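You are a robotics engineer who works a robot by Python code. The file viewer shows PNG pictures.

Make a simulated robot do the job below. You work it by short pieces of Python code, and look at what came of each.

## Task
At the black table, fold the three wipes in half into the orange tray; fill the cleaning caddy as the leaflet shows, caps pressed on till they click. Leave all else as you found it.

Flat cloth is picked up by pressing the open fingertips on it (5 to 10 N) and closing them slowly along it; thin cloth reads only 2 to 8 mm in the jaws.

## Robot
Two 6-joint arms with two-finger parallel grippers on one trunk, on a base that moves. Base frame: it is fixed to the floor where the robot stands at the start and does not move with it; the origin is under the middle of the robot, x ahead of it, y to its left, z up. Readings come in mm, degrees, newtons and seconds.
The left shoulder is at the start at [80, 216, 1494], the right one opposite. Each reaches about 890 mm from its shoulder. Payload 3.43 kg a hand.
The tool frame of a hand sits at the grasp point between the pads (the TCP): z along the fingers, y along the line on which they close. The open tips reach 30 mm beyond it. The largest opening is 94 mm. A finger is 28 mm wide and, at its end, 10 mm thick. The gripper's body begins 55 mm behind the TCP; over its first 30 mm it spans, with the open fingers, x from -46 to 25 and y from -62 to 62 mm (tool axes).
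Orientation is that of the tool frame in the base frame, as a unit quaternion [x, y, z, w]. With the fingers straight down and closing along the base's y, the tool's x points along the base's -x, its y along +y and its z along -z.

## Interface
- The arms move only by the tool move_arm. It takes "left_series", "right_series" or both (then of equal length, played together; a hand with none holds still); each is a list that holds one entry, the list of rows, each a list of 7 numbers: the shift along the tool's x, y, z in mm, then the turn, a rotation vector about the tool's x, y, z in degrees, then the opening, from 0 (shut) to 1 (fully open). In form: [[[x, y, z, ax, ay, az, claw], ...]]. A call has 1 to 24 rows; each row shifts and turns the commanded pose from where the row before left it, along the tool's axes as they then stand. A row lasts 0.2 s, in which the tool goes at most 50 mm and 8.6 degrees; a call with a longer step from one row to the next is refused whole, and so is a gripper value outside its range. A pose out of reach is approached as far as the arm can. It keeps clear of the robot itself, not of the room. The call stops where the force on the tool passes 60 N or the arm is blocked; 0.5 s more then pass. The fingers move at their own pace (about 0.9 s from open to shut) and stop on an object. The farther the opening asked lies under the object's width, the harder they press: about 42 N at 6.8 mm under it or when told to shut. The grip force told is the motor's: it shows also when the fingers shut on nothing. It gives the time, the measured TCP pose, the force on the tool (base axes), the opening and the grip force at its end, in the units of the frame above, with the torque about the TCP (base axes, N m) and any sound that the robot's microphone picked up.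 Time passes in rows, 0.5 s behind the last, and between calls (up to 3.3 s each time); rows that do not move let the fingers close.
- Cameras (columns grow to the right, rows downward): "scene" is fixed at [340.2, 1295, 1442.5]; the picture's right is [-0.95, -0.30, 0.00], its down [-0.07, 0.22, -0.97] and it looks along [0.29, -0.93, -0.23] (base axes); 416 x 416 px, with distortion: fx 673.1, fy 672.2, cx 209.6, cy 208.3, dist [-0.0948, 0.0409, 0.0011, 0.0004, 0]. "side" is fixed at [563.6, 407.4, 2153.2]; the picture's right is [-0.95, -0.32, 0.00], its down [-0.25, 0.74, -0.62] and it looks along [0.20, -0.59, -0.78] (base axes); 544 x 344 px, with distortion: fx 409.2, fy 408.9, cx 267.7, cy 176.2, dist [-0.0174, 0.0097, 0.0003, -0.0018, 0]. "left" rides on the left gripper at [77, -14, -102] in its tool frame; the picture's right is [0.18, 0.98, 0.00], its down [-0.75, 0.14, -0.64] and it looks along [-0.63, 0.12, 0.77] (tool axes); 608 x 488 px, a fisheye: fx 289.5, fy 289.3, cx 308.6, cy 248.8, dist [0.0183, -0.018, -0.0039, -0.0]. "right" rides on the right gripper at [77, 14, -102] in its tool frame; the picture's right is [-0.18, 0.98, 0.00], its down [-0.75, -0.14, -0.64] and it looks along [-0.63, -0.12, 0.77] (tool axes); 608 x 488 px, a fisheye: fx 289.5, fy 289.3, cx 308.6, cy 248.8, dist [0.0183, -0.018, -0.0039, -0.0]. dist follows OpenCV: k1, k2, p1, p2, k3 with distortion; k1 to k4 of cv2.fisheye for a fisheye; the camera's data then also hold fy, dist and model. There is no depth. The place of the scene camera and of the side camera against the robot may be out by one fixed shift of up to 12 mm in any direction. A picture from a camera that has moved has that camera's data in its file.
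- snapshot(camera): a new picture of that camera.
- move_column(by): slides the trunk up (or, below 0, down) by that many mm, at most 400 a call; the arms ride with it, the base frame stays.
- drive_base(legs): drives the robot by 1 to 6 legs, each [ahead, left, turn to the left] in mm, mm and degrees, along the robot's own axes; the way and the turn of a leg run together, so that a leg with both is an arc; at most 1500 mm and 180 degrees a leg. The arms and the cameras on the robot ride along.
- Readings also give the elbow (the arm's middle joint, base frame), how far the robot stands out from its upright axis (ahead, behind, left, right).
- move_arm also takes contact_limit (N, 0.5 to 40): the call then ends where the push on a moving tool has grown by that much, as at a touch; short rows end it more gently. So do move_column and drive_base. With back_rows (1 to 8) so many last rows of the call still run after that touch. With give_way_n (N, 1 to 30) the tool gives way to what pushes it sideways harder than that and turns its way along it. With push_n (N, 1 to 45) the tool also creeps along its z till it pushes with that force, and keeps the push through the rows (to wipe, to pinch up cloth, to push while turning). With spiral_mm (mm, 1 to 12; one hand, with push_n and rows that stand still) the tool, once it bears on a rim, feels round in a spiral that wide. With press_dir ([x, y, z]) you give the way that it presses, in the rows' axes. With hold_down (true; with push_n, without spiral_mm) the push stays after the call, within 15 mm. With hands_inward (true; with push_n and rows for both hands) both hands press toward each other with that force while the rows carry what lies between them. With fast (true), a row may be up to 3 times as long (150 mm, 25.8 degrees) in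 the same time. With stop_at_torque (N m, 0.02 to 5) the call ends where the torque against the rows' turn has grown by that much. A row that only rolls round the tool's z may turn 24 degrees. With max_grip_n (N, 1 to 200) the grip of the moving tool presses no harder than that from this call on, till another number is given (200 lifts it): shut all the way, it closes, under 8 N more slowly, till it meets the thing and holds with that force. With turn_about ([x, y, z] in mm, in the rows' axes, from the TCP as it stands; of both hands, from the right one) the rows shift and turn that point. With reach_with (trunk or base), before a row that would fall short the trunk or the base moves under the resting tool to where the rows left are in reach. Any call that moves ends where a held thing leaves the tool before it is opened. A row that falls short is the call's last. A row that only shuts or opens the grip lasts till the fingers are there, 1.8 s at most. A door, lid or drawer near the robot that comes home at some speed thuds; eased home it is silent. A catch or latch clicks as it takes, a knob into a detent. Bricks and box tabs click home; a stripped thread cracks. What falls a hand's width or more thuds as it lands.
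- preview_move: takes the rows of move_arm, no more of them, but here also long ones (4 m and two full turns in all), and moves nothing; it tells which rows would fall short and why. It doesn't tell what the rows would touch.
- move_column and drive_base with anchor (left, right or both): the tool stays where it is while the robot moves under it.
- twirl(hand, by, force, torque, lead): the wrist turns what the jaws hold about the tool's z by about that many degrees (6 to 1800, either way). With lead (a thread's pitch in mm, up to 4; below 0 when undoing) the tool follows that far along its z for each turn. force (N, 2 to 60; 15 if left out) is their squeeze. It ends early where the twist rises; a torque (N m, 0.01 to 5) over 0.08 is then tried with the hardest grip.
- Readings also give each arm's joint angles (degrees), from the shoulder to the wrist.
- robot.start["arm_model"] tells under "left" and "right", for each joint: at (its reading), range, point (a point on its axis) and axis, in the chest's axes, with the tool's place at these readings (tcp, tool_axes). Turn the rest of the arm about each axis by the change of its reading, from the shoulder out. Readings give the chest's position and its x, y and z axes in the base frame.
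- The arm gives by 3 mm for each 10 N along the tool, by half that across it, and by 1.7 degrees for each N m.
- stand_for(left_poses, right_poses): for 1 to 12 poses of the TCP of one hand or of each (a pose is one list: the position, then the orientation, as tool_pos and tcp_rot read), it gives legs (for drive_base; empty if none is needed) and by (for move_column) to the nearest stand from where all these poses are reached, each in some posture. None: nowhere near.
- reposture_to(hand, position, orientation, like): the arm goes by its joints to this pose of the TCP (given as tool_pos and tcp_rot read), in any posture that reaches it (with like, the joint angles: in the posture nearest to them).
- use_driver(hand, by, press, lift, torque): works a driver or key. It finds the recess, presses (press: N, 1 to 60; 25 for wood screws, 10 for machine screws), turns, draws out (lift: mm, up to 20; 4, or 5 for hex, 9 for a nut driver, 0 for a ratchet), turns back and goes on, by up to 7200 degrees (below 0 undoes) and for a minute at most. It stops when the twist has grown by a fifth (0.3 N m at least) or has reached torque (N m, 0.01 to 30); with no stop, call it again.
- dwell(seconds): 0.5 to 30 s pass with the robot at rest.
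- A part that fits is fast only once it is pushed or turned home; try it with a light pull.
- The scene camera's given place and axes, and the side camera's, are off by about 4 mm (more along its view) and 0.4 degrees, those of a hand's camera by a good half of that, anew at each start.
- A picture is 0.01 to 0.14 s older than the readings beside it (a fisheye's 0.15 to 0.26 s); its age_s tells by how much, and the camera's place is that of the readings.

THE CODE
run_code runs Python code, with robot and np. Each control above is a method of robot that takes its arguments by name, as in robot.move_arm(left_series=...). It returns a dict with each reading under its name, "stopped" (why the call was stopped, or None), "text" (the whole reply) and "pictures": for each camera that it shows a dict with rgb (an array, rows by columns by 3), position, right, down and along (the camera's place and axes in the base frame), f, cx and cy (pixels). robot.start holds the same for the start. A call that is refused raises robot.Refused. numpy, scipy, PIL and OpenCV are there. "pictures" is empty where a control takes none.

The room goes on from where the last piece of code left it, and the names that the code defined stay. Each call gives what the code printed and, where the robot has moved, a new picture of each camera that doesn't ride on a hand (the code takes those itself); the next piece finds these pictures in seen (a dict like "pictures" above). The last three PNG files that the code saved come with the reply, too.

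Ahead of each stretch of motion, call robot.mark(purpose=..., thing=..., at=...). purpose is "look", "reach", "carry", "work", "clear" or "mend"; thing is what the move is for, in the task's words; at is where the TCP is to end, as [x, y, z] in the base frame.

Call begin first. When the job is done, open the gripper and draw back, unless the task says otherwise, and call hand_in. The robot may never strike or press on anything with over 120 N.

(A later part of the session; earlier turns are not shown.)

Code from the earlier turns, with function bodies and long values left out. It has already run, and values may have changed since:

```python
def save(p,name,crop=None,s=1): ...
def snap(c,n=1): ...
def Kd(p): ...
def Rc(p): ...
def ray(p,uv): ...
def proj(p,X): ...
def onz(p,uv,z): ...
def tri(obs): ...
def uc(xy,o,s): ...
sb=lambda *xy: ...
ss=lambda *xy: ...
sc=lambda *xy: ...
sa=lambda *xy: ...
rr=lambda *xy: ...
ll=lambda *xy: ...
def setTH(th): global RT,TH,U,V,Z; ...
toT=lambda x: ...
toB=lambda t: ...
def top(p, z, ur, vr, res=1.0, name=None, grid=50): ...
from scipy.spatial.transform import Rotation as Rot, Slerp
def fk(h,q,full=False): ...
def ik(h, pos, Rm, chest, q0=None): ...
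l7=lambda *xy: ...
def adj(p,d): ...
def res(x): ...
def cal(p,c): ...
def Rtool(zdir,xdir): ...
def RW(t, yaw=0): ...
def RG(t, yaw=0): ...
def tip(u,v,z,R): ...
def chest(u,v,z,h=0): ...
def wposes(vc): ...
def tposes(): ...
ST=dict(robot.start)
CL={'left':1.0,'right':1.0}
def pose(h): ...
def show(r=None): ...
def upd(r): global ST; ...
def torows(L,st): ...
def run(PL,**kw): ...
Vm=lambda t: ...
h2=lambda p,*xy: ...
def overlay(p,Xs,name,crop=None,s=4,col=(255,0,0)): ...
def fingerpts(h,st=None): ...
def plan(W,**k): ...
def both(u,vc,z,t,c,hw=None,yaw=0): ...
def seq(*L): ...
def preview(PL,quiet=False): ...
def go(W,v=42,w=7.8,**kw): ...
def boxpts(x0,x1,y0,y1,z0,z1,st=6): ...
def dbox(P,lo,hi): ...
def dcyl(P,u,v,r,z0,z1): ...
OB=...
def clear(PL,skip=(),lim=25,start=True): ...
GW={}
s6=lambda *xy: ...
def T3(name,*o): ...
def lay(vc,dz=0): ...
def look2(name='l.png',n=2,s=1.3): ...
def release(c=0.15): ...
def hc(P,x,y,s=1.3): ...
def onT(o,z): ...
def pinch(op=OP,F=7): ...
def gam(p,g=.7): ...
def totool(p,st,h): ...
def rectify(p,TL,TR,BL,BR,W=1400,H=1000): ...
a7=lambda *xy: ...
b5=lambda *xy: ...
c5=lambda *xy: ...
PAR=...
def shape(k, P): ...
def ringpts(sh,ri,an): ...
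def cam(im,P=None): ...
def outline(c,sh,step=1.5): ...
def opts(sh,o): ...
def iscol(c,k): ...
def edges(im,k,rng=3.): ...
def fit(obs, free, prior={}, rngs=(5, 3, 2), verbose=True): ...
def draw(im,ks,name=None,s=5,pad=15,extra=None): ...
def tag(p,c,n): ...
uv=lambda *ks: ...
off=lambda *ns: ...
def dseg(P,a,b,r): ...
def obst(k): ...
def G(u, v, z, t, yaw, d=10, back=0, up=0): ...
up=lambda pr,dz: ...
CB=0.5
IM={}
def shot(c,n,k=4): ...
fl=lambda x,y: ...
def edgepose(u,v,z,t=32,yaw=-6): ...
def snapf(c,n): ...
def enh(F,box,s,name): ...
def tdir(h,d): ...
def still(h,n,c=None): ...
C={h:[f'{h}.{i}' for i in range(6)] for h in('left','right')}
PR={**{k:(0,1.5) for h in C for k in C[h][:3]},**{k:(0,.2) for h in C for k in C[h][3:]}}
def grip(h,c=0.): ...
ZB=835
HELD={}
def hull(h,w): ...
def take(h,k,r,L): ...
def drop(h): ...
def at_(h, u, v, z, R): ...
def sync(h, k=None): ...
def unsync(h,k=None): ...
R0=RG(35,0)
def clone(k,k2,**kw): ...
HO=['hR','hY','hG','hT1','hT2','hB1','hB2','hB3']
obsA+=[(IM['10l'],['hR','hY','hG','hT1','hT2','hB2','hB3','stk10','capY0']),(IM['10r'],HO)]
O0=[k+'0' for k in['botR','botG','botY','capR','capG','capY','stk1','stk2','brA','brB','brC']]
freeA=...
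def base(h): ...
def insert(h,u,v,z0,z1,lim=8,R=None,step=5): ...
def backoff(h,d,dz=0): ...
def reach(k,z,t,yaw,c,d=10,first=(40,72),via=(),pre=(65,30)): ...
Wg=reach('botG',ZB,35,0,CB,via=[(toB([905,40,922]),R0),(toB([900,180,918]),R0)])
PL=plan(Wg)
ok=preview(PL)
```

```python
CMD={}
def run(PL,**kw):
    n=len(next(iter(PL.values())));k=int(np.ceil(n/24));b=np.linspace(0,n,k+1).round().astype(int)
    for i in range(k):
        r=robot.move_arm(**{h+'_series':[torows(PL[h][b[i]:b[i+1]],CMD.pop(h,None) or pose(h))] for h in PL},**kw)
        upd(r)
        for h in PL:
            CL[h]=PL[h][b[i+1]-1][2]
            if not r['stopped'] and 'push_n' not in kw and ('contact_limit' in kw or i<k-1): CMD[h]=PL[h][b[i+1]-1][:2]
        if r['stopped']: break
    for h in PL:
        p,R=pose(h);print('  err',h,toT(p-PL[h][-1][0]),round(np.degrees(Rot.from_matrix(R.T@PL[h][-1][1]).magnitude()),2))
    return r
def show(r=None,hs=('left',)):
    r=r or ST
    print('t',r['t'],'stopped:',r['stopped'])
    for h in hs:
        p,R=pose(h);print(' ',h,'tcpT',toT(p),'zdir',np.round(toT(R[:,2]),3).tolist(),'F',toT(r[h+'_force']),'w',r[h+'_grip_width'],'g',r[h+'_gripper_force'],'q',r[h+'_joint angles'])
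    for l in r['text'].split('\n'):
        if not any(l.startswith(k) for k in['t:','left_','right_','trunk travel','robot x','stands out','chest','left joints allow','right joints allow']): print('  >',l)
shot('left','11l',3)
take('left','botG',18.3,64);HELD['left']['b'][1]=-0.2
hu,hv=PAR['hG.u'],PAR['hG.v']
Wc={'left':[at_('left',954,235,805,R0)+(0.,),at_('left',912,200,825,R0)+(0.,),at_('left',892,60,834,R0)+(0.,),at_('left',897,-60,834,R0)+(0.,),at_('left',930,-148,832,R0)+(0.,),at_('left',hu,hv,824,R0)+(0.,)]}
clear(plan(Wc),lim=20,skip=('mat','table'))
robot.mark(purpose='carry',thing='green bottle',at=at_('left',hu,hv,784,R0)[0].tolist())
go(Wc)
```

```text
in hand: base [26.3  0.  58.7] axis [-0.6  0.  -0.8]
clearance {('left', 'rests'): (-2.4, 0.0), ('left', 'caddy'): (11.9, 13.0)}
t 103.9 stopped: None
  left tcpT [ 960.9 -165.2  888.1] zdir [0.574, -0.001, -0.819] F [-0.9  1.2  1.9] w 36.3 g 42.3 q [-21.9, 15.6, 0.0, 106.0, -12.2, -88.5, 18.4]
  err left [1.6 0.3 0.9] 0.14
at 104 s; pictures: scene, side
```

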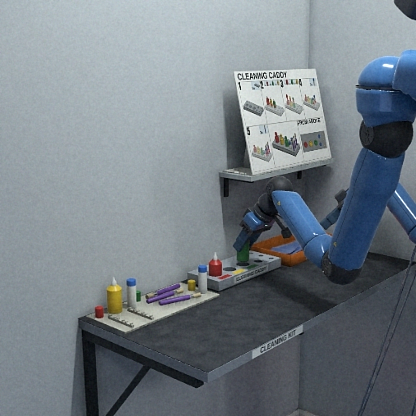

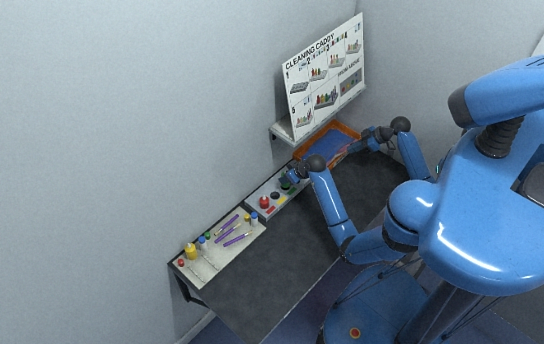

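```python
def check(n,k,holes,fr=('.u','.v'),s=5):
    shot('left',n+'l',6);shot('right',n+'r',4);sync('left');p0={x:PAR[k+x] for x in('.u','.v','.dz','.a','.b')};print('expected',{a:round(b,2) for a,b in p0.items()})
    o=off(n+'l',n+'r')
    fit([(IM[n+'l'],[k]+holes),(IM[n+'r'],[k]+holes)],[k+x for x in('.u','.v','.dz','.a','.b')]+o,{**{x:(0,.7) for x in o},k+'.dz':(p0['.dz'],.15),k+'.a':(p0['.a'],.15),k+'.b':(p0['.b'],.15)},rngs=(3,2))
    draw(IM[n+'l'],[k]+holes,'a.png',s);draw(IM[n+'r'],[k]+holes,'b.png',7)
check('12','botG',['hG','hY','hT1','hT2','hB1','hB2','hB3'])
```

```text
expected {'.u': np.float64(973.14), '.v': np.float64(-165.46), '.dz': np.float64(39.95), '.a': np.float64(-0.25), '.b': np.float64(0.13)}
12l:botG(n120,0.39) 12l:hY(n107,0.09) 12l:hT2(n51,0.11) 12l:hB1(n43,0.33) 12l:hB2(n36,0.22) 12l:hB3(n30,0.14) 12r:botG(n46,0.17) 12r:hG(n11,0.36) 12r:hY(n31,0.18) 12r:hT1(n19,0.11) 12r:hT2(n27,0.12) 12r:hB1(n19,0.14) 12r:hB2(n18,0.14) 12r:hB3(n16,0.09)
{'botG.u': 972.56, 'botG.v': -166.65, 'botG.dz': 40.27, 'botG.a': -0.29, 'botG.b': 0.26, '12l.o0': 0.47, '12l.o1': -0.74, '12l.o2': -0.02, '12r.o0': 0.44, '12r.o1': -0.72, '12r.o2': -0.54}
crop 115 48 s 4
crop 333 133 s 7
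at 104 s; pictures: a.png, b.png
```

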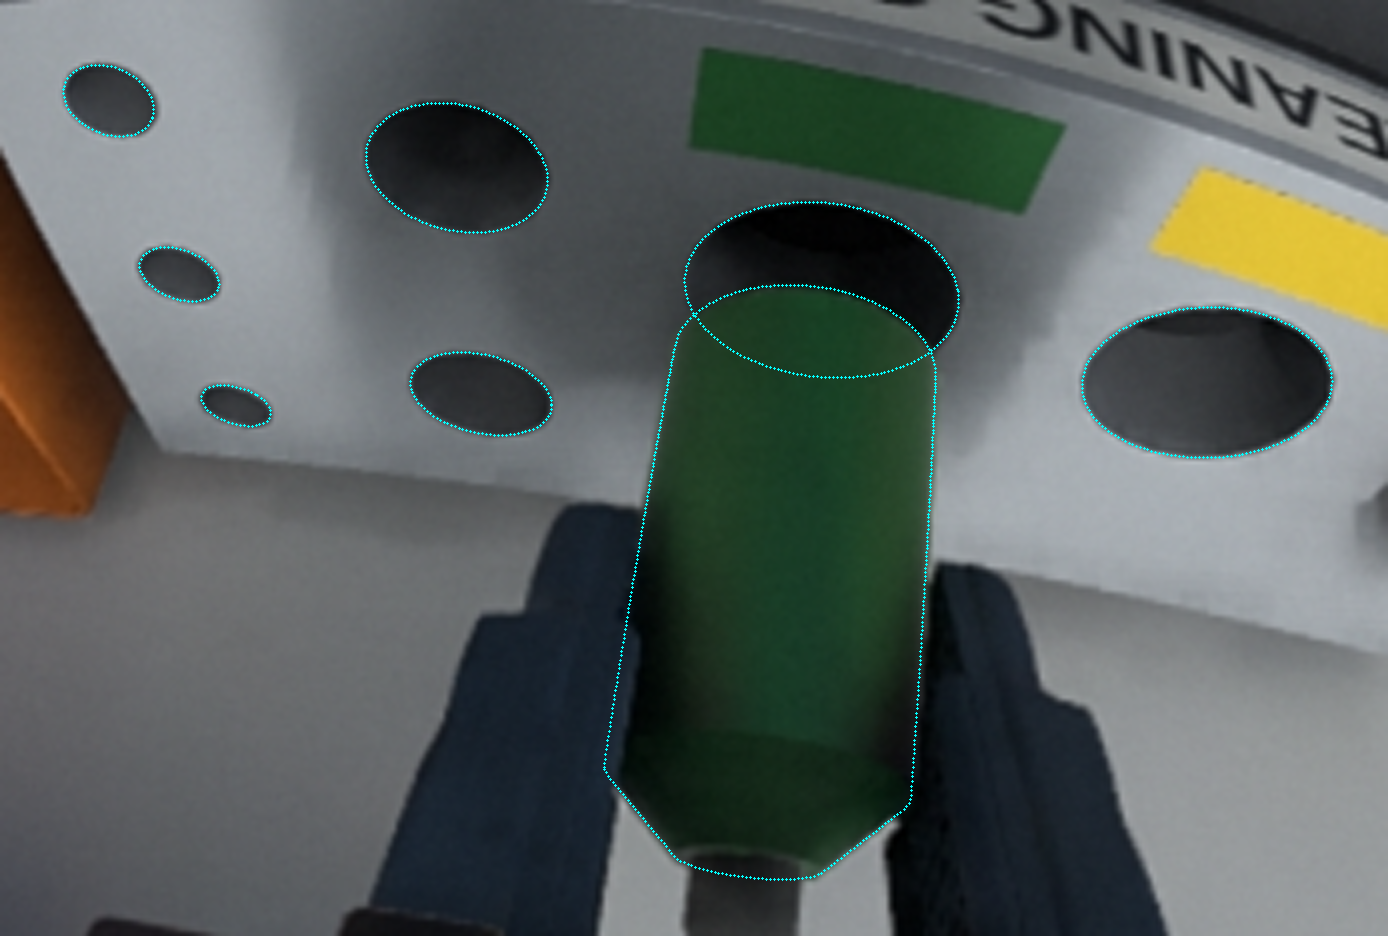

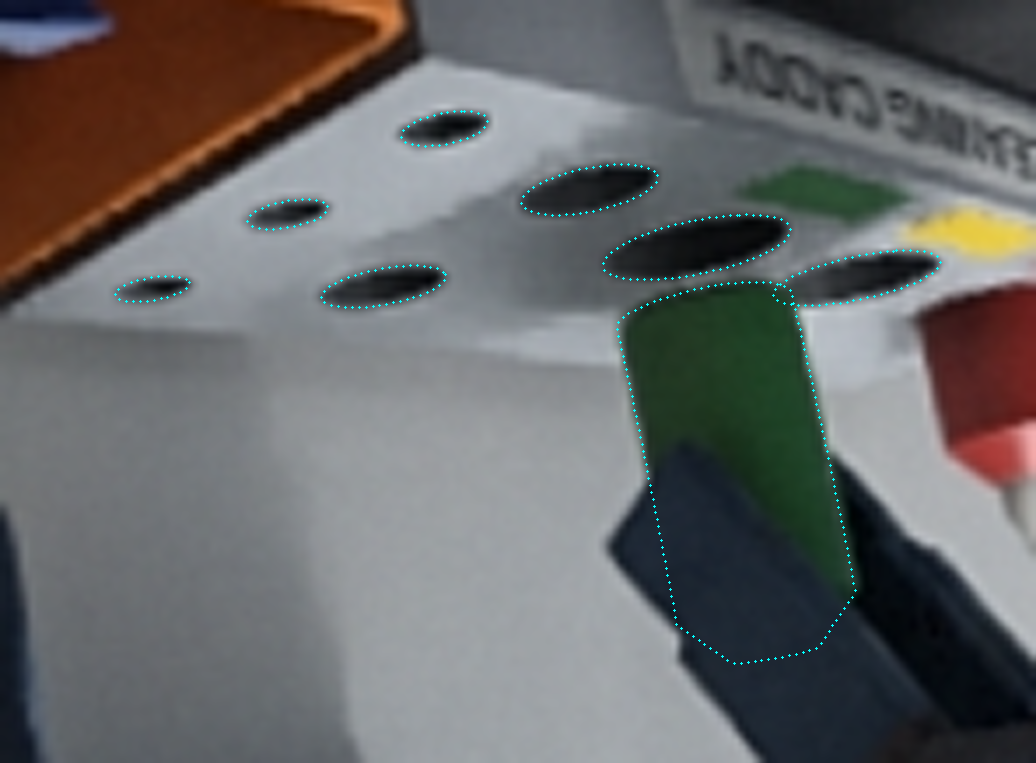

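```python
unsync('left')
insert('left',PAR['hG.u'],PAR['hG.v'],818,782.5)
assert base('left')[2]<786
PAR.update({'botG.u':PAR['hG.u'],'botG.v':PAR['hG.v'],'botG.dz':-1.,'botG.a':0.,'botG.b':0.});drop('left')
CL['left']=CB
Wg=reach('botY',ZB,35,0,CB,via=[(toB([902,-60,926]),R0),(toB([912,120,926]),R0),(toB([950,262,922]),R0)]);PL=plan(Wg);clear(PL,lim=15);ok=preview(PL);CL['left']=0
```

```text
in hand: base [26.6 -1.4 58.1] axis [-0.57, 0.003, -0.822]
t 106.1 stopped: None
  left tcpT [ 960.  -164.5  847.3] zdir [0.577, 0.003, -0.816] F [0.8 1.4 4.7] w 36.3 g 42.3 q [-22.0, 13.0, 0.0, 101.7, -12.6, -81.7, 19.9]
  err left [ 0.1 -0.4  2. ] 0.3
base [ 971.9 -165.8  784.5]
clearance {('left', 'caddy'): (2.7, 0.0), ('left', 'botG'): (4.0, 0.0), ('left', 'stk2'): (-2.7, 17.0), ('left', 'botY'): (5.2, 16.0), ('left', 'capR'): (10.1, 17.0)}
17 rows; every row is in reach
at 106 s; pictures: scene, side
```

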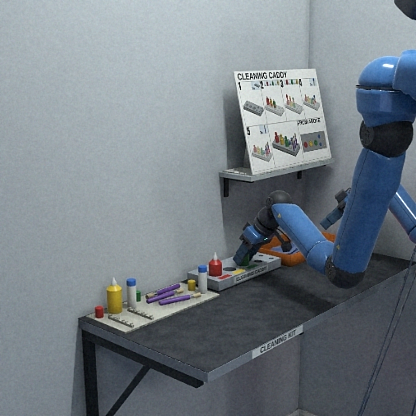

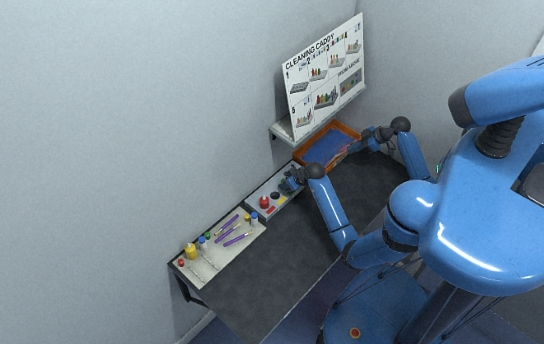

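```python
def mind(h,pr,w,skip=()):
    P=toT(pr[0]+hull(h,w)@pr[1].T);d={k:f(P).min() for k,f in OB.items() if k not in skip};k=min(d,key=d.get);return round(float(d[k]),1),k
for t in(20,28,35,45):
    print(t,[(y,)+min(mind('left',G(PAR['botY.u'],PAR['botY.v'],ZB,t,y,back=b),45,skip=('botY',)) for b in(0,15,30)) for y in(-75,-60,-45,-30,-15,0,15,30,45)])
```

```text
20 [(-75, -4.4, 'wall'), (-60, -2.4, 'wall'), (-45, 1.2, 'stk2'), (-30, -0.7, 'stk2'), (-15, -0.0, 'stk2'), (0, -1.7, 'stk2'), (15, -5.6, 'stk2'), (30, -0.8, 'stk2'), (45, 3.0, 'wall')]
28 [(-75, -0.7, 'wall'), (-60, 4.8, 'wall'), (-45, 0.9, 'stk2'), (-30, 0.7, 'stk2'), (-15, -0.1, 'stk2'), (0, -1.7, 'stk2'), (15, -6.6, 'stk2'), (30, -4.0, 'stk2'), (45, 1.5, 'stk2')]
35 [(-75, 2.5, 'wall'), (-60, 6.0, 'stk2'), (-45, 0.8, 'stk2'), (-30, 2.3, 'stk2'), (-15, -0.0, 'stk2'), (0, -1.7, 'stk2'), (15, -6.6, 'stk2'), (30, -6.6, 'stk2'), (45, -2.4, 'stk2')]
45 [(-75, 7.0, 'wall'), (-60, 6.2, 'stk2'), (-45, 0.9, 'stk2'), (-30, 3.2, 'stk2'), (-15, -0.0, 'stk2'), (0, -1.7, 'stk2'), (15, -6.6, 'stk2'), (30, -9.5, 'stk2'), (45, -6.9, 'stk2')]
at 106 s; pictures: none, as the robot has not moved
```

```python
ch=(np.array(ST['chest position']),np.array(ST['chest axes']).T)
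for t,y in[(35,-60),(30,-58),(35,-55),(42,-30),(42,-25)]:
    for d in(10,7):
        pr=G(PAR['botY.u'],PAR['botY.v'],ZB,t,y,d);print(t,y,d,min(mind('left',G(PAR['botY.u'],PAR['botY.v'],ZB,t,y,d,back=b),44,skip=('botY',)) for b in(0,15,30)),ik('left',*pr,ch,[40,30,0,60,0,-80,-60]),ik('left',*G(PAR['botY.u'],PAR['botY.v'],ZB,t,y,d,back=60),ch,[40,30,0,60,0,-80,-60])[1]//1)
```

```text
35 -60 10 (6.0, 'stk2') (array([  38.5,   63.8,    0. ,   12.5,   34.6,  -82.1, -105. ]), np.float64(8.558660661519658)) 1.0
35 -60 7 (7.7, 'stk2') (array([  38.7,   64. ,    0. ,   12.5,   34.6,  -82.4, -105. ]), np.float64(8.134251998162863)) 1.0
30 -58 10 (5.2, 'stk2') (array([  37.2,   64.5,    0. ,   12.5,   30.2,  -81.1, -101.2]), np.float64(1.866749087031883)) 0.0
30 -58 7 (6.6, 'stk2') (array([  37.3,   64.8,    0. ,   12.5,   30.2,  -81.5, -101.3]), np.float64(1.3480774041710657)) 0.0
35 -55 10 (3.8, 'stk2') (array([  38.7,   63.6,    0. ,   12.5,   35.4,  -80.6, -101.3]), np.float64(1.1508844300963388)) 0.0
35 -55 7 (5.4, 'stk2') (array([  38.8,   63.8,    0. ,   12.5,   35.4,  -81. , -101.3]), np.float64(0.622094667265669)) 0.0
42 -30 10 (3.7, 'stk2') (array([ 39.9,  39.6,   0. ,  56.7,  39.5, -81.7, -70.9]), np.float64(4.352238763848009e-13)) 0.0
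42 -30 7 (3.7, 'stk2') (array([ 40. ,  39.4,   0. ,  57.4,  39.5, -82.2, -70.7]), np.float64(3.779372588858199e-13)) 0.0
42 -25 10 (2.3, 'stk2') (array([ 39.4,  36.9,   0. ,  61.4,  37.9, -79.9, -65.3]), np.float64(5.488507423331112e-13)) 0.0
42 -25 7 (3.6, 'stk2') (array([ 39.5,  36.8,   0. ,  62.1,  37.9, -80.4, -65.1]), np.float64(1.3340838229427418e-13)) 0.0
at 106 s; pictures: none, as the robot has not moved
```

```python
CY=.47;gy=lambda b=0:G(PAR['botY.u'],PAR['botY.v'],834.5,42,-29,8,back=b)
CL['left']=CY
Wg={'left':[backoff('left',40,2)+(CY,),backoff('left',72,8)+(CY,),(toB([900,-60,926]),RG(36,-4),CY),(toB([905,130,924]),RG(39,-15),CY),(toB([935,295,916]),RG(42,-27),CY),gy(70)+(CY,),gy(48)+(CY,)]}
PL=plan(Wg);clear(PL,lim=20);ok=preview(PL);CL['left']=0
if ok:
    robot.mark(purpose='clear',thing='green bottle',at=Wg['left'][1][0].tolist())
    grip('left',CY)
    robot.mark(purpose='reach',thing='yellow bottle',at=gy()[0].tolist())
    go(Wg)
```

```text
clearance {('left', 'caddy'): (2.7, 0.0), ('left', 'botG'): (2.6, 0.0), ('left', 'botY'): (17.2, 16.0)}
16 rows; every row is in reach
t 106.9 stopped: None
  left tcpT [ 959.9 -164.6  845.3] zdir [0.573, -0.002, -0.82] F [-1.9  0.9  2.3] w 44.3 g 0.0 q [-21.8, 13.0, 0.0, 101.5, -12.1, -81.6, 19.9]
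t 110.6 stopped: None
  left tcpT [980.3 311.8 885.7] zdir [0.585, -0.325, -0.743] F [-1.3  0.5  2.5] w 44.3 g 0.0 q [43.0, 37.2, 0.0, 67.4, 39.7, -89.5, -66.9]
  err left [-0.8  0.3 -0.8] 0.36
at 111 s; pictures: scene, side
```

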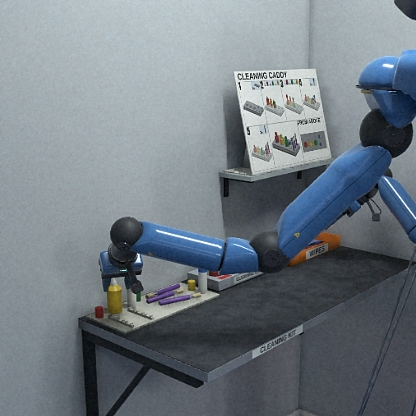

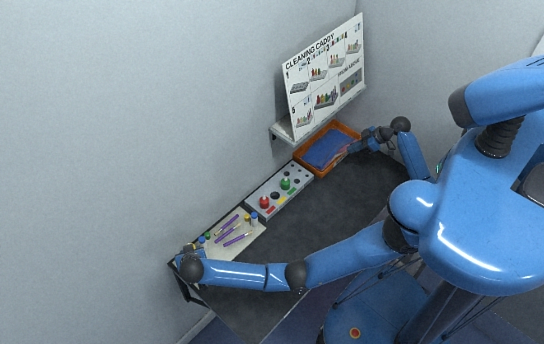

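```python
shot('left','13l',6);ks=['botY','stk2','capR','capG']
print({k:round(PAR[k],2) for k in uv(*ks)})
fit([(IM['13l'],ks)],uv(*ks),rngs=(3,2));draw(IM['13l'],ks+['brB','brC'],'a.png');
```

```text
{'botY.u': 1022.06, 'botY.v': 288.79, 'stk2.u': 1009.33, 'stk2.v': 241.01, 'capR.u': 1022.08, 'capR.v': 337.95, 'capG.u': 1036.79, 'capG.v': 199.05}
13l:botY(n186,0.33) 13l:stk2(n39,0.14) 13l:capR(n95,0.23) 13l:capG(n34,0.27)
{'botY.u': 1020.57, 'botY.v': 289.59, 'stk2.u': 1006.85, 'stk2.v': 243.76, 'capR.u': 1020.67, 'capR.v': 338.75, 'capG.u': 1035.4, 'capG.v': 201.24}
crop 104 80 s 4
at 111 s; pictures: a.png
```

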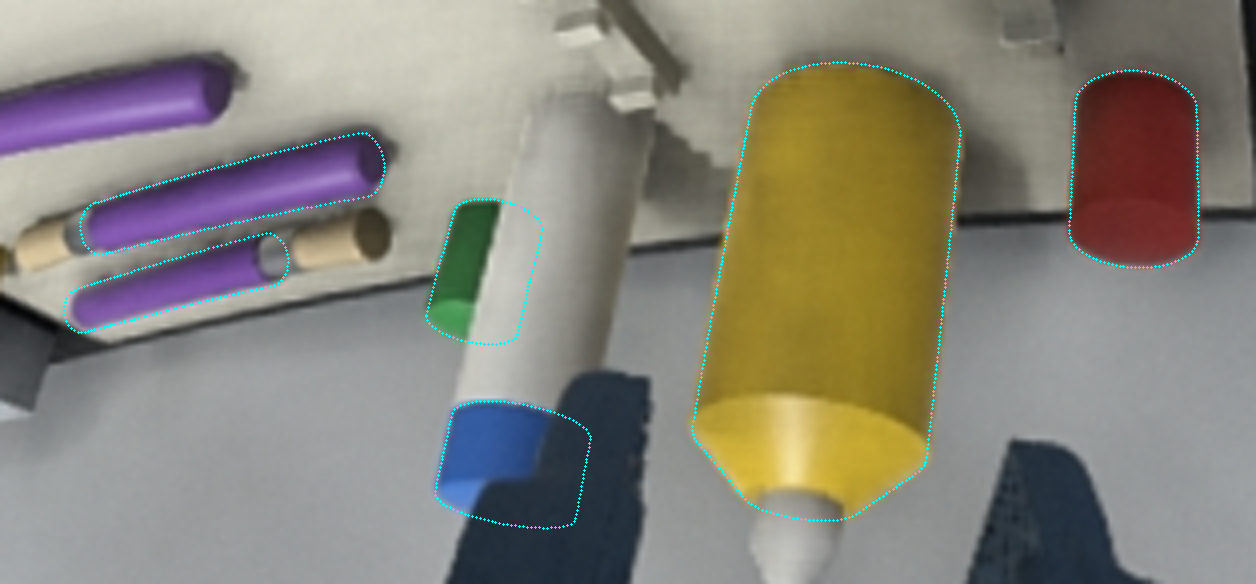

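```python
PAR.update({'botY.u':1021.2,'botY.v':289.3,'stk2.u':1008.8,'stk2.v':241.6,'capR.u':1021.5,'capR.v':338.3,'capG.u':1036.3,'capG.v':199.6})
Wg={'left':[gy(25)+(CY,),gy()+(CY,)]};clear(plan(Wg,v=16),lim=10)
go(Wg,v=16);grip('left');GW['left']=37
take('left','botY',18.3,64);HELD['left']['b'][1]=-0.5
R1=RG(42,-29);R2=RG(42,0);hu,hv=PAR['hY.u'],PAR['hY.v']
Wc={'left':[at_('left',1016,292,805,R1)+(0.,),at_('left',975,298,822,RG(42,-24))+(0.,),at_('left',925,240,832,RG(42,-15))+(0.,),at_('left',893,70,836,RG(42,-4))+(0.,),at_('left',892,-40,836,R2)+(0.,),at_('left',915,-100,833,R2)+(0.,),at_('left',hu,hv,824,R2)+(0.,)]}
clear(plan(Wc),lim=20,skip=('mat','table'));preview(plan(Wc))
shot('left','14l',3);draw(IM['14l'],['botY','stk2','capR'],'a.png');
```

```text
clearance {('left', 'botY'): (3.8, 5.0), ('left', 'stk2'): (3.6, 4.7)}
t 111.9 stopped: None
  left tcpT [1008.9  296.3  850.2] zdir [0.585, -0.326, -0.743] F [-0.5  0.2  3. ] w 44.3 g 0.0 q [40.0, 38.9, 0.0, 58.0, 39.4, -81.7, -70.1]
  err left [ 0.6 -0.1 -0.6] 0.19
t 113.0 stopped: None
  left tcpT [1008.3  296.2  850.8] zdir [0.587, -0.326, -0.742] F [-0.4  0.8  2.8] w 36.1 g 42.0 q [40.0, 38.8, 0.0, 58.3, 39.4, -81.8, -70.0]
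in hand: base [33.3  0.1 58.6] axis [-0.7  0.  -0.7]
clearance {('left', 'wall'): (19.2, 0.0), ('left', 'capR'): (15.8, 0.0), ('left', 'stk2'): (7.0, 0.0), ('left', 'rests'): (12.0, 0.7), ('left', 'caddy'): (11.9, 15.0), ('left', 'botR'): (18.4, 15.0), ('left', 'botG'): (19.1, 15.0)}
15 rows; every row is in reach
crop 174 95 s 5
at 113 s; pictures: scene, side, a.png
```

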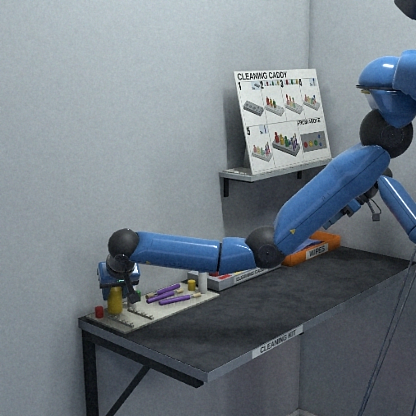

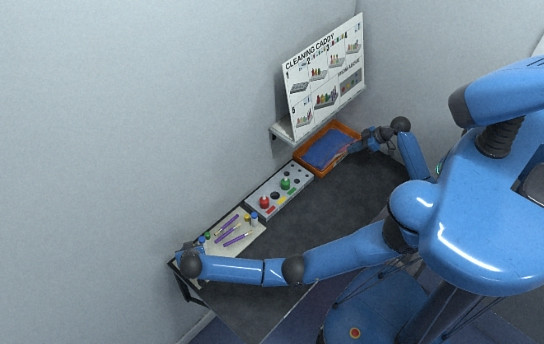

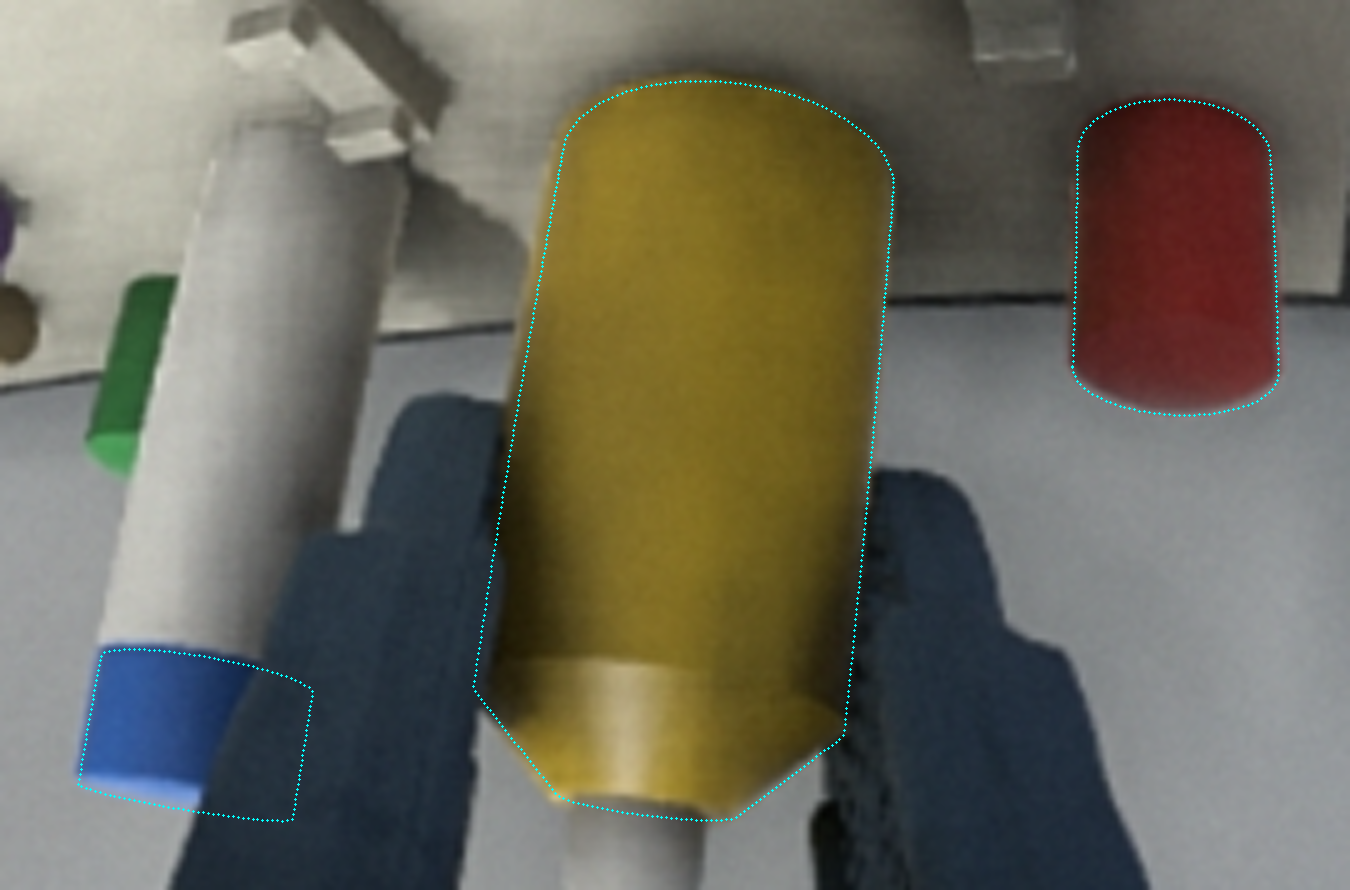

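```python
robot.mark(purpose='carry',thing='yellow bottle',at=at_('left',hu,hv,784,R2)[0].tolist())
go(Wc)
```

```text
t 116.5 stopped: None
  left tcpT [ 957.3 -103.8  889.6] zdir [0.667, -0.0, -0.745] F [-0.6  1.4  1.7] w 36.1 g 41.2 q [-14.6, 8.9, 0.0, 112.7, -9.6, -80.6, 12.1]
  err left [ 0.4 -0.7 -0.2] 0.21
at 116 s; pictures: scene, side
```

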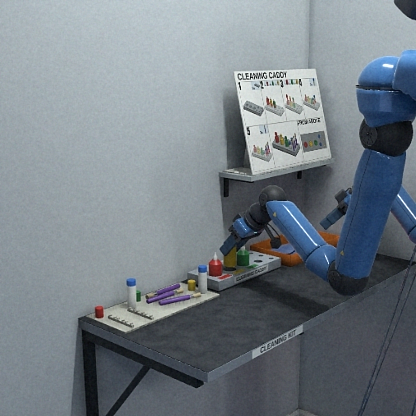

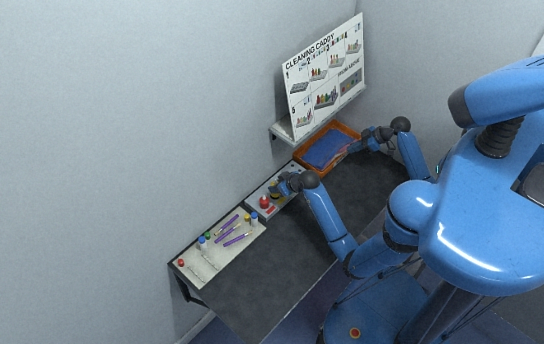

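```python
check('15','botY',['hY','hT1','hB1','hB2','hB3'])
```

```text
expected {'.u': np.float64(971.6), '.v': np.float64(-104.21), '.dz': np.float64(38.73), '.a': np.float64(0.28), '.b': np.float64(0.02)}
15l:botY(n147,0.24) 15l:hT1(n67,0.10) 15l:hB1(n31,0.17) 15l:hB2(n28,0.10) 15l:hB3(n25,0.10) 15r:botY(n41,0.22) 15r:hY(n6,0.41) 15r:hT1(n30,0.15) 15r:hB1(n19,0.11) 15r:hB2(n18,0.12) 15r:hB3(n16,0.14)
{'botY.u': 969.86, 'botY.v': -104.89, 'botY.dz': 38.81, 'botY.a': 0.26, 'botY.b': 0.05, '15l.o0': 0.84, '15l.o1': -0.58, '15l.o2': 0.03, '15r.o0': 0.16, '15r.o1': -0.5, '15r.o2': -0.42}
crop 38 52 s 4
crop 333 133 s 7
at 116 s; pictures: a.png, b.png
```

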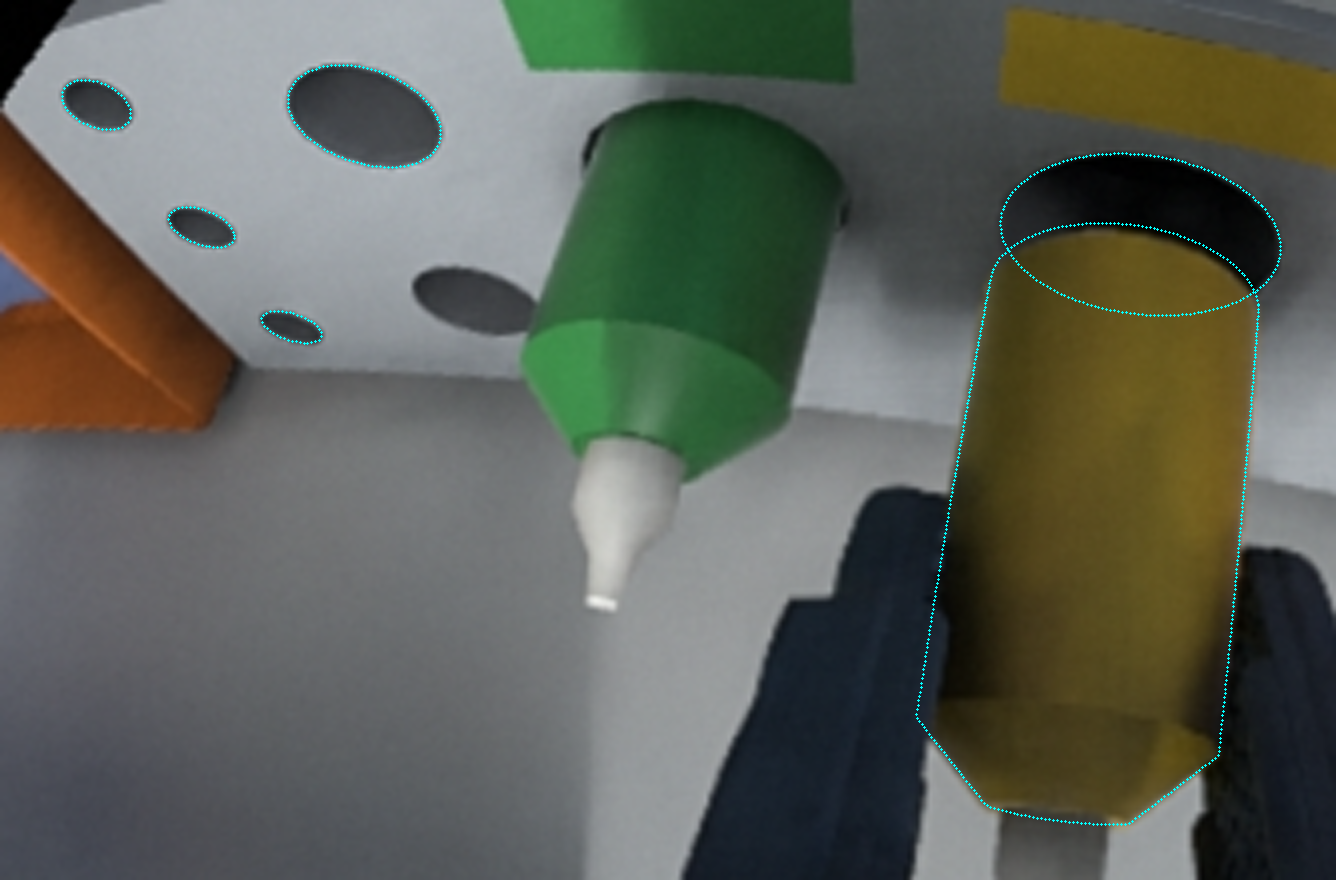

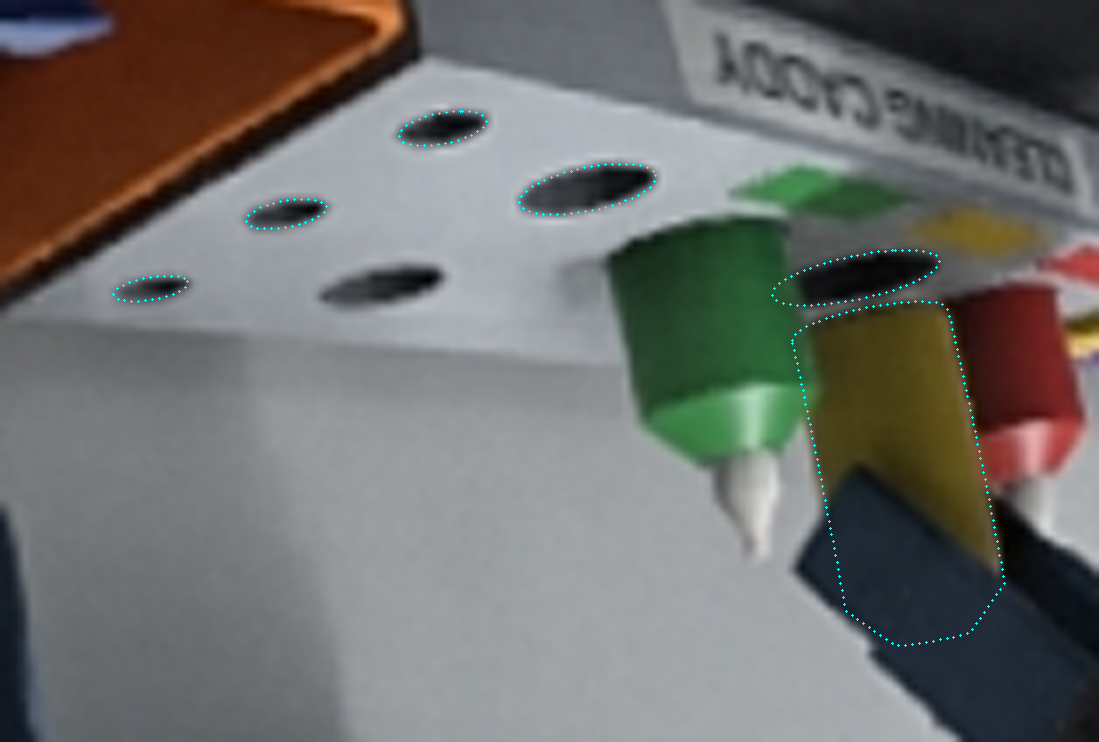

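```python
PAR.update({'botY.u':970.6,'botY.v':-104.8});unsync('left')
insert('left',PAR['hY.u'],PAR['hY.v'],818,782.5)
assert base('left')[2]<786
PAR.update({'botY.u':PAR['hY.u'],'botY.v':PAR['hY.v'],'botY.dz':-1.,'botY.a':0.,'botY.b':0.});drop('left')
for k in['capR','capY','capG']:
    for t in(20,30):
        print(k,t,[(y,)+min(mind('left',G(PAR[k+'.u'],PAR[k+'.v'],804,t,y,8,back=b),29,skip=(k,'mat','table')) for b in(0,15,30,60)) for y in(-60,-45,-30,-15,0,15,30,45,60)])
```

```text
in hand: base [34.  -1.1 57.9] axis [-0.671, 0.003, -0.742]
t 118.7 stopped: None
  left tcpT [ 957.6 -101.9  850.2] zdir [0.673, 0.002, -0.739] F [1.  1.9 6.6] w 36.1 g 41.9 q [-14.4, 6.4, 0.0, 108.0, -9.9, -73.2, 13.2]
  err left [-0.5  0.7  1.9] 0.49
base [ 971.5 -102.8  784.5]
capR 20 [(-60, -1.5, 'wall'), (-45, -1.7, 'rests'), (-30, -2.3, 'rests'), (-15, -1.6, 'rests'), (0, 2.1, 'rests'), (15, 6.2, 'rests'), (30, 10.5, 'rests'), (45, 4.0, 'wall'), (60, -1.5, 'wall')]
capR 30 [(-60, -0.8, 'rests'), (-45, -3.3, 'rests'), (-30, -3.9, 'rests'), (-15, -1.2, 'rests'), (0, 2.7, 'rests'), (15, 6.4, 'rests'), (30, 10.5, 'rests'), (45, 6.1, 'stk2'), (60, 3.0, 'stk2')]
capY 20 [(-60, -5.8, 'stk1'), (-45, -11.5, 'stk1'), (-30, -10.0, 'stk1'), (-15, -7.0, 'stk1'), (0, 0.3, 'brB'), (15, -3.7, 'stk1'), (30, -8.3, 'stk1'), (45, -10.2, 'stk1'), (60, -8.3, 'stk1')]
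capY 30 [(-60, -5.8, 'stk1'), (-45, -11.6, 'stk1'), (-30, -11.1, 'stk1'), (-15, -10.2, 'stk1'), (0, -0.0, 'stk1'), (15, -5.3, 'stk1'), (30, -11.8, 'stk1'), (45, -10.2, 'stk1'), (60, -8.3, 'stk1')]
capG 20 [(-60, -16.3, 'wall'), (-45, -10.8, 'wall'), (-30, -3.2, 'brC'), (-15, -6.3, 'stk2'), (0, -2.8, 'brC'), (15, 1.5, 'brC'), (30, -2.4, 'wall'), (45, -10.8, 'wall'), (60, -16.3, 'wall')]
capG 30 [(-60, -7.2, 'wall'), (-45, -6.0, 'stk2'), (-30, -9.5, 'stk2'), (-15, -8.0, 'stk2'), (0, -1.9, 'brC'), (15, 2.1, 'brC'), (30, 5.5, 'wall'), (45, 2.1, 'wall'), (60, -7.2, 'wall')]
at 119 s; pictures: scene, side
```

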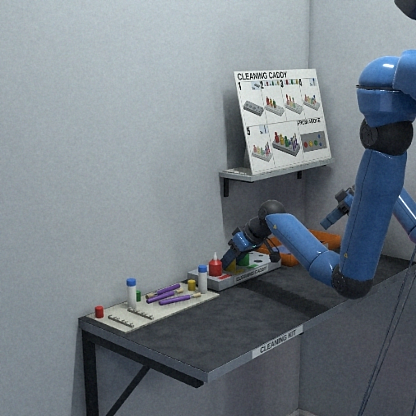

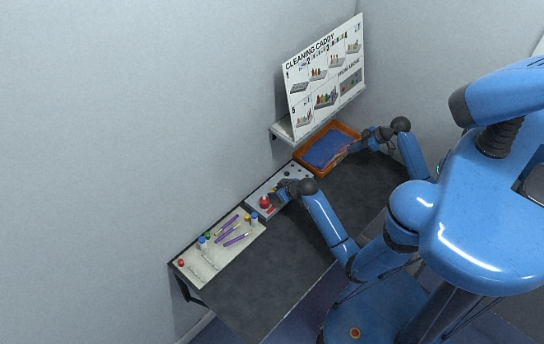

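```python
def dcyl3(P,b,ax,L,r):
    t=(P-b)@ax;d=np.c_[np.linalg.norm(P-b-t[:,None]*ax,axis=1)-r,np.maximum(-t,t-L)];return np.linalg.norm(np.maximum(d,0),axis=1)+np.minimum(d.max(1),0)
_obst=obst
def obst(k):
    if k[:2]=='br' or k[:3]=='pen':
        return lambda P:dcyl3(P,*shape(k,PAR)[:2],123,7.)
    return _obst(k)
for k in['brA','brB','brC']:OB[k]=obst(k)
for k,ts,ys in[('capY',(5,12,16),(-90,-70,-40,-20,-10,0,10,20,40)),('capG',(25,30,35),(15,20,25,30,35)),('capR',(25,30),(15,25,30))]:
    for t in ts:
        print(k,t,[(y,)+min(mind('left',G(PAR[k+'.u'],PAR[k+'.v'],804,t,y,8,up=b),28,skip=(k,'mat','table')) for b in(0,15,30,60)) for y in ys])
for t in(8,12,16): print(t,ik('left',*G(971.5,-103.6,905,t,0,8),ch,[0,20,0,80,0,-90,0]))
```

```text
capY 5 [(-90, -1.2, 'stk1'), (-70, -2.8, 'stk1'), (-40, -1.8, 'stk1'), (-20, 5.0, 'brB'), (-10, 7.0, 'brB'), (0, 7.2, 'brB'), (10, 5.5, 'brB'), (20, 3.7, 'brB'), (40, 1.1, 'stk1')]
capY 12 [(-90, -1.2, 'stk1'), (-70, -2.8, 'stk1'), (-40, -7.1, 'stk1'), (-20, -1.2, 'stk1'), (-10, 1.6, 'stk1'), (0, 5.6, 'stk1'), (10, 4.4, 'stk1'), (20, 0.6, 'stk1'), (40, -5.0, 'stk1')]
capY 16 [(-90, -1.2, 'stk1'), (-70, -2.8, 'stk1'), (-40, -9.9, 'stk1'), (-20, -4.3, 'stk1'), (-10, -1.8, 'stk1'), (0, 2.5, 'stk1'), (10, 1.0, 'stk1'), (20, -3.0, 'stk1'), (40, -8.3, 'stk1')]
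capG 25 [(15, 2.4, 'brC'), (20, 3.5, 'brC'), (25, 4.9, 'brC'), (30, 5.5, 'wall'), (35, 2.0, 'wall')]
capG 30 [(15, 2.5, 'brC'), (20, 3.6, 'brC'), (25, 4.9, 'brC'), (30, 5.7, 'wall'), (35, 4.7, 'wall')]
capG 35 [(15, 2.4, 'brC'), (20, 3.5, 'brC'), (25, 4.8, 'brC'), (30, 5.8, 'wall'), (35, 4.8, 'wall')]
capR 25 [(15, 6.1, 'rests'), (25, 8.9, 'rests'), (30, 10.5, 'rests')]
capR 30 [(15, 6.3, 'rests'), (25, 8.9, 'rests'), (30, 10.3, 'rests')]
8 (array([ -11.2,   30.4,    0. ,   95.3,   -1.7, -115. ,   10. ]), np.float64(12.92303867734719))
12 (array([ -11.5,   29.1,    0. ,   98.3,   -2.6, -115. ,    9.8]), np.float64(2.845346035951997))
16 (array([ -11.9,   27.1,    0. ,  101.5,   -3.4, -112.8,    9.8]), np.float64(2.1560776645000507e-08))
at 119 s; pictures: none, as the robot has not moved
```

```python
CC=.31;gc=lambda b=0,upz=0:G(PAR['capR.u'],PAR['capR.v'],804,30,25,8,back=b,up=upz)
CL['left']=CY
Wg={'left':[backoff('left',40,2)+(CY,),backoff('left',72,8)+(CY,),(toB([893,0,925]),RG(38,3),.4),(toB([915,180,915]),RG(34,12),CC),(toB([962,290,890]),RG(30,23),CC),gc(35,3)+(CC,),gc()+(CC,)]}
PL=plan(Wg);clear(PL,lim=20);ok=preview(PL);CL['left']=0
if ok:
    robot.mark(purpose='clear',thing='yellow bottle',at=Wg['left'][1][0].tolist())
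    grip('left',CY)
    robot.mark(purpose='reach',thing='red cap',at=gc()[0].tolist())
    go(Wg)
    grip('left');GW['left']=20.3
```

```text
clearance {('left', 'caddy'): (6.5, 0.0), ('left', 'botR'): (6.5, 0.0), ('left', 'botG'): (9.4, 0.0), ('left', 'botY'): (2.0, 0.0), ('left', 'capR'): (3.7, 15.3), ('left', 'rests'): (9.1, 16.0), ('left', 'table'): (9.6, 16.0), ('left', 'mat'): (5.4, 16.0)}
16 rows; every row is in reach
t 119.8 stopped: None
  left tcpT [ 957.5 -102.   849.8] zdir [0.675, 0.002, -0.738] F [0.2 1.2 1.7] w 44.1 g 0.0 q [-14.4, 6.3, 0.0, 108.1, -10.0, -73.2, 13.2]
t 123.5 stopped: None
  left tcpT [1009.6  334.6  822.5] zdir [0.45, 0.215, -0.867] F [-0.6  1.6  2.4] w 31.2 g 0.0 q [32.4, 34.7, 0.0, 65.1, 3.8, -70.1, -8.0]
  err left [-2.   0.9 -0.6] 0.29
t 124.5 stopped: None
  left tcpT [1009.9  334.5  822.7] zdir [0.45, 0.215, -0.867] F [-1.   1.1  2.1] w 19.6 g 42.1 q [32.3, 34.7, 0.0, 65.2, 3.7, -70.1, -8.0]
at 125 s; pictures: scene, side
```

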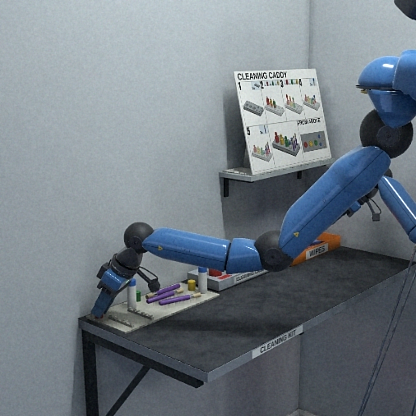

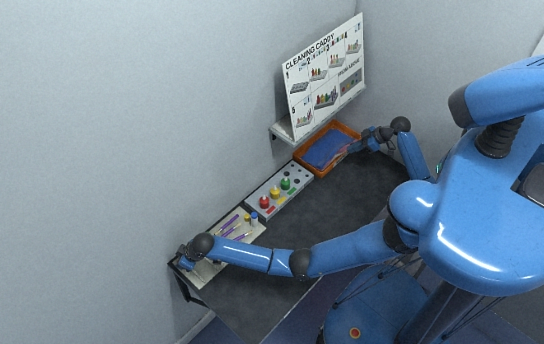

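```python
shot('left','16l',6);shot('right','16r',8)
draw(IM['16l'],['capR','stk2'],'a.png',6,pad=30)
draw(IM['16r'],['botR','botY','botG'],'b.png',9,pad=25);
draw(IM['15l'],['botG'],'c.png',7,pad=50);
```

```text
crop 0 142 s 3
crop 389 119 s 9
crop 118 0 s 5
at 125 s; pictures: a.png, b.png, c.png
```

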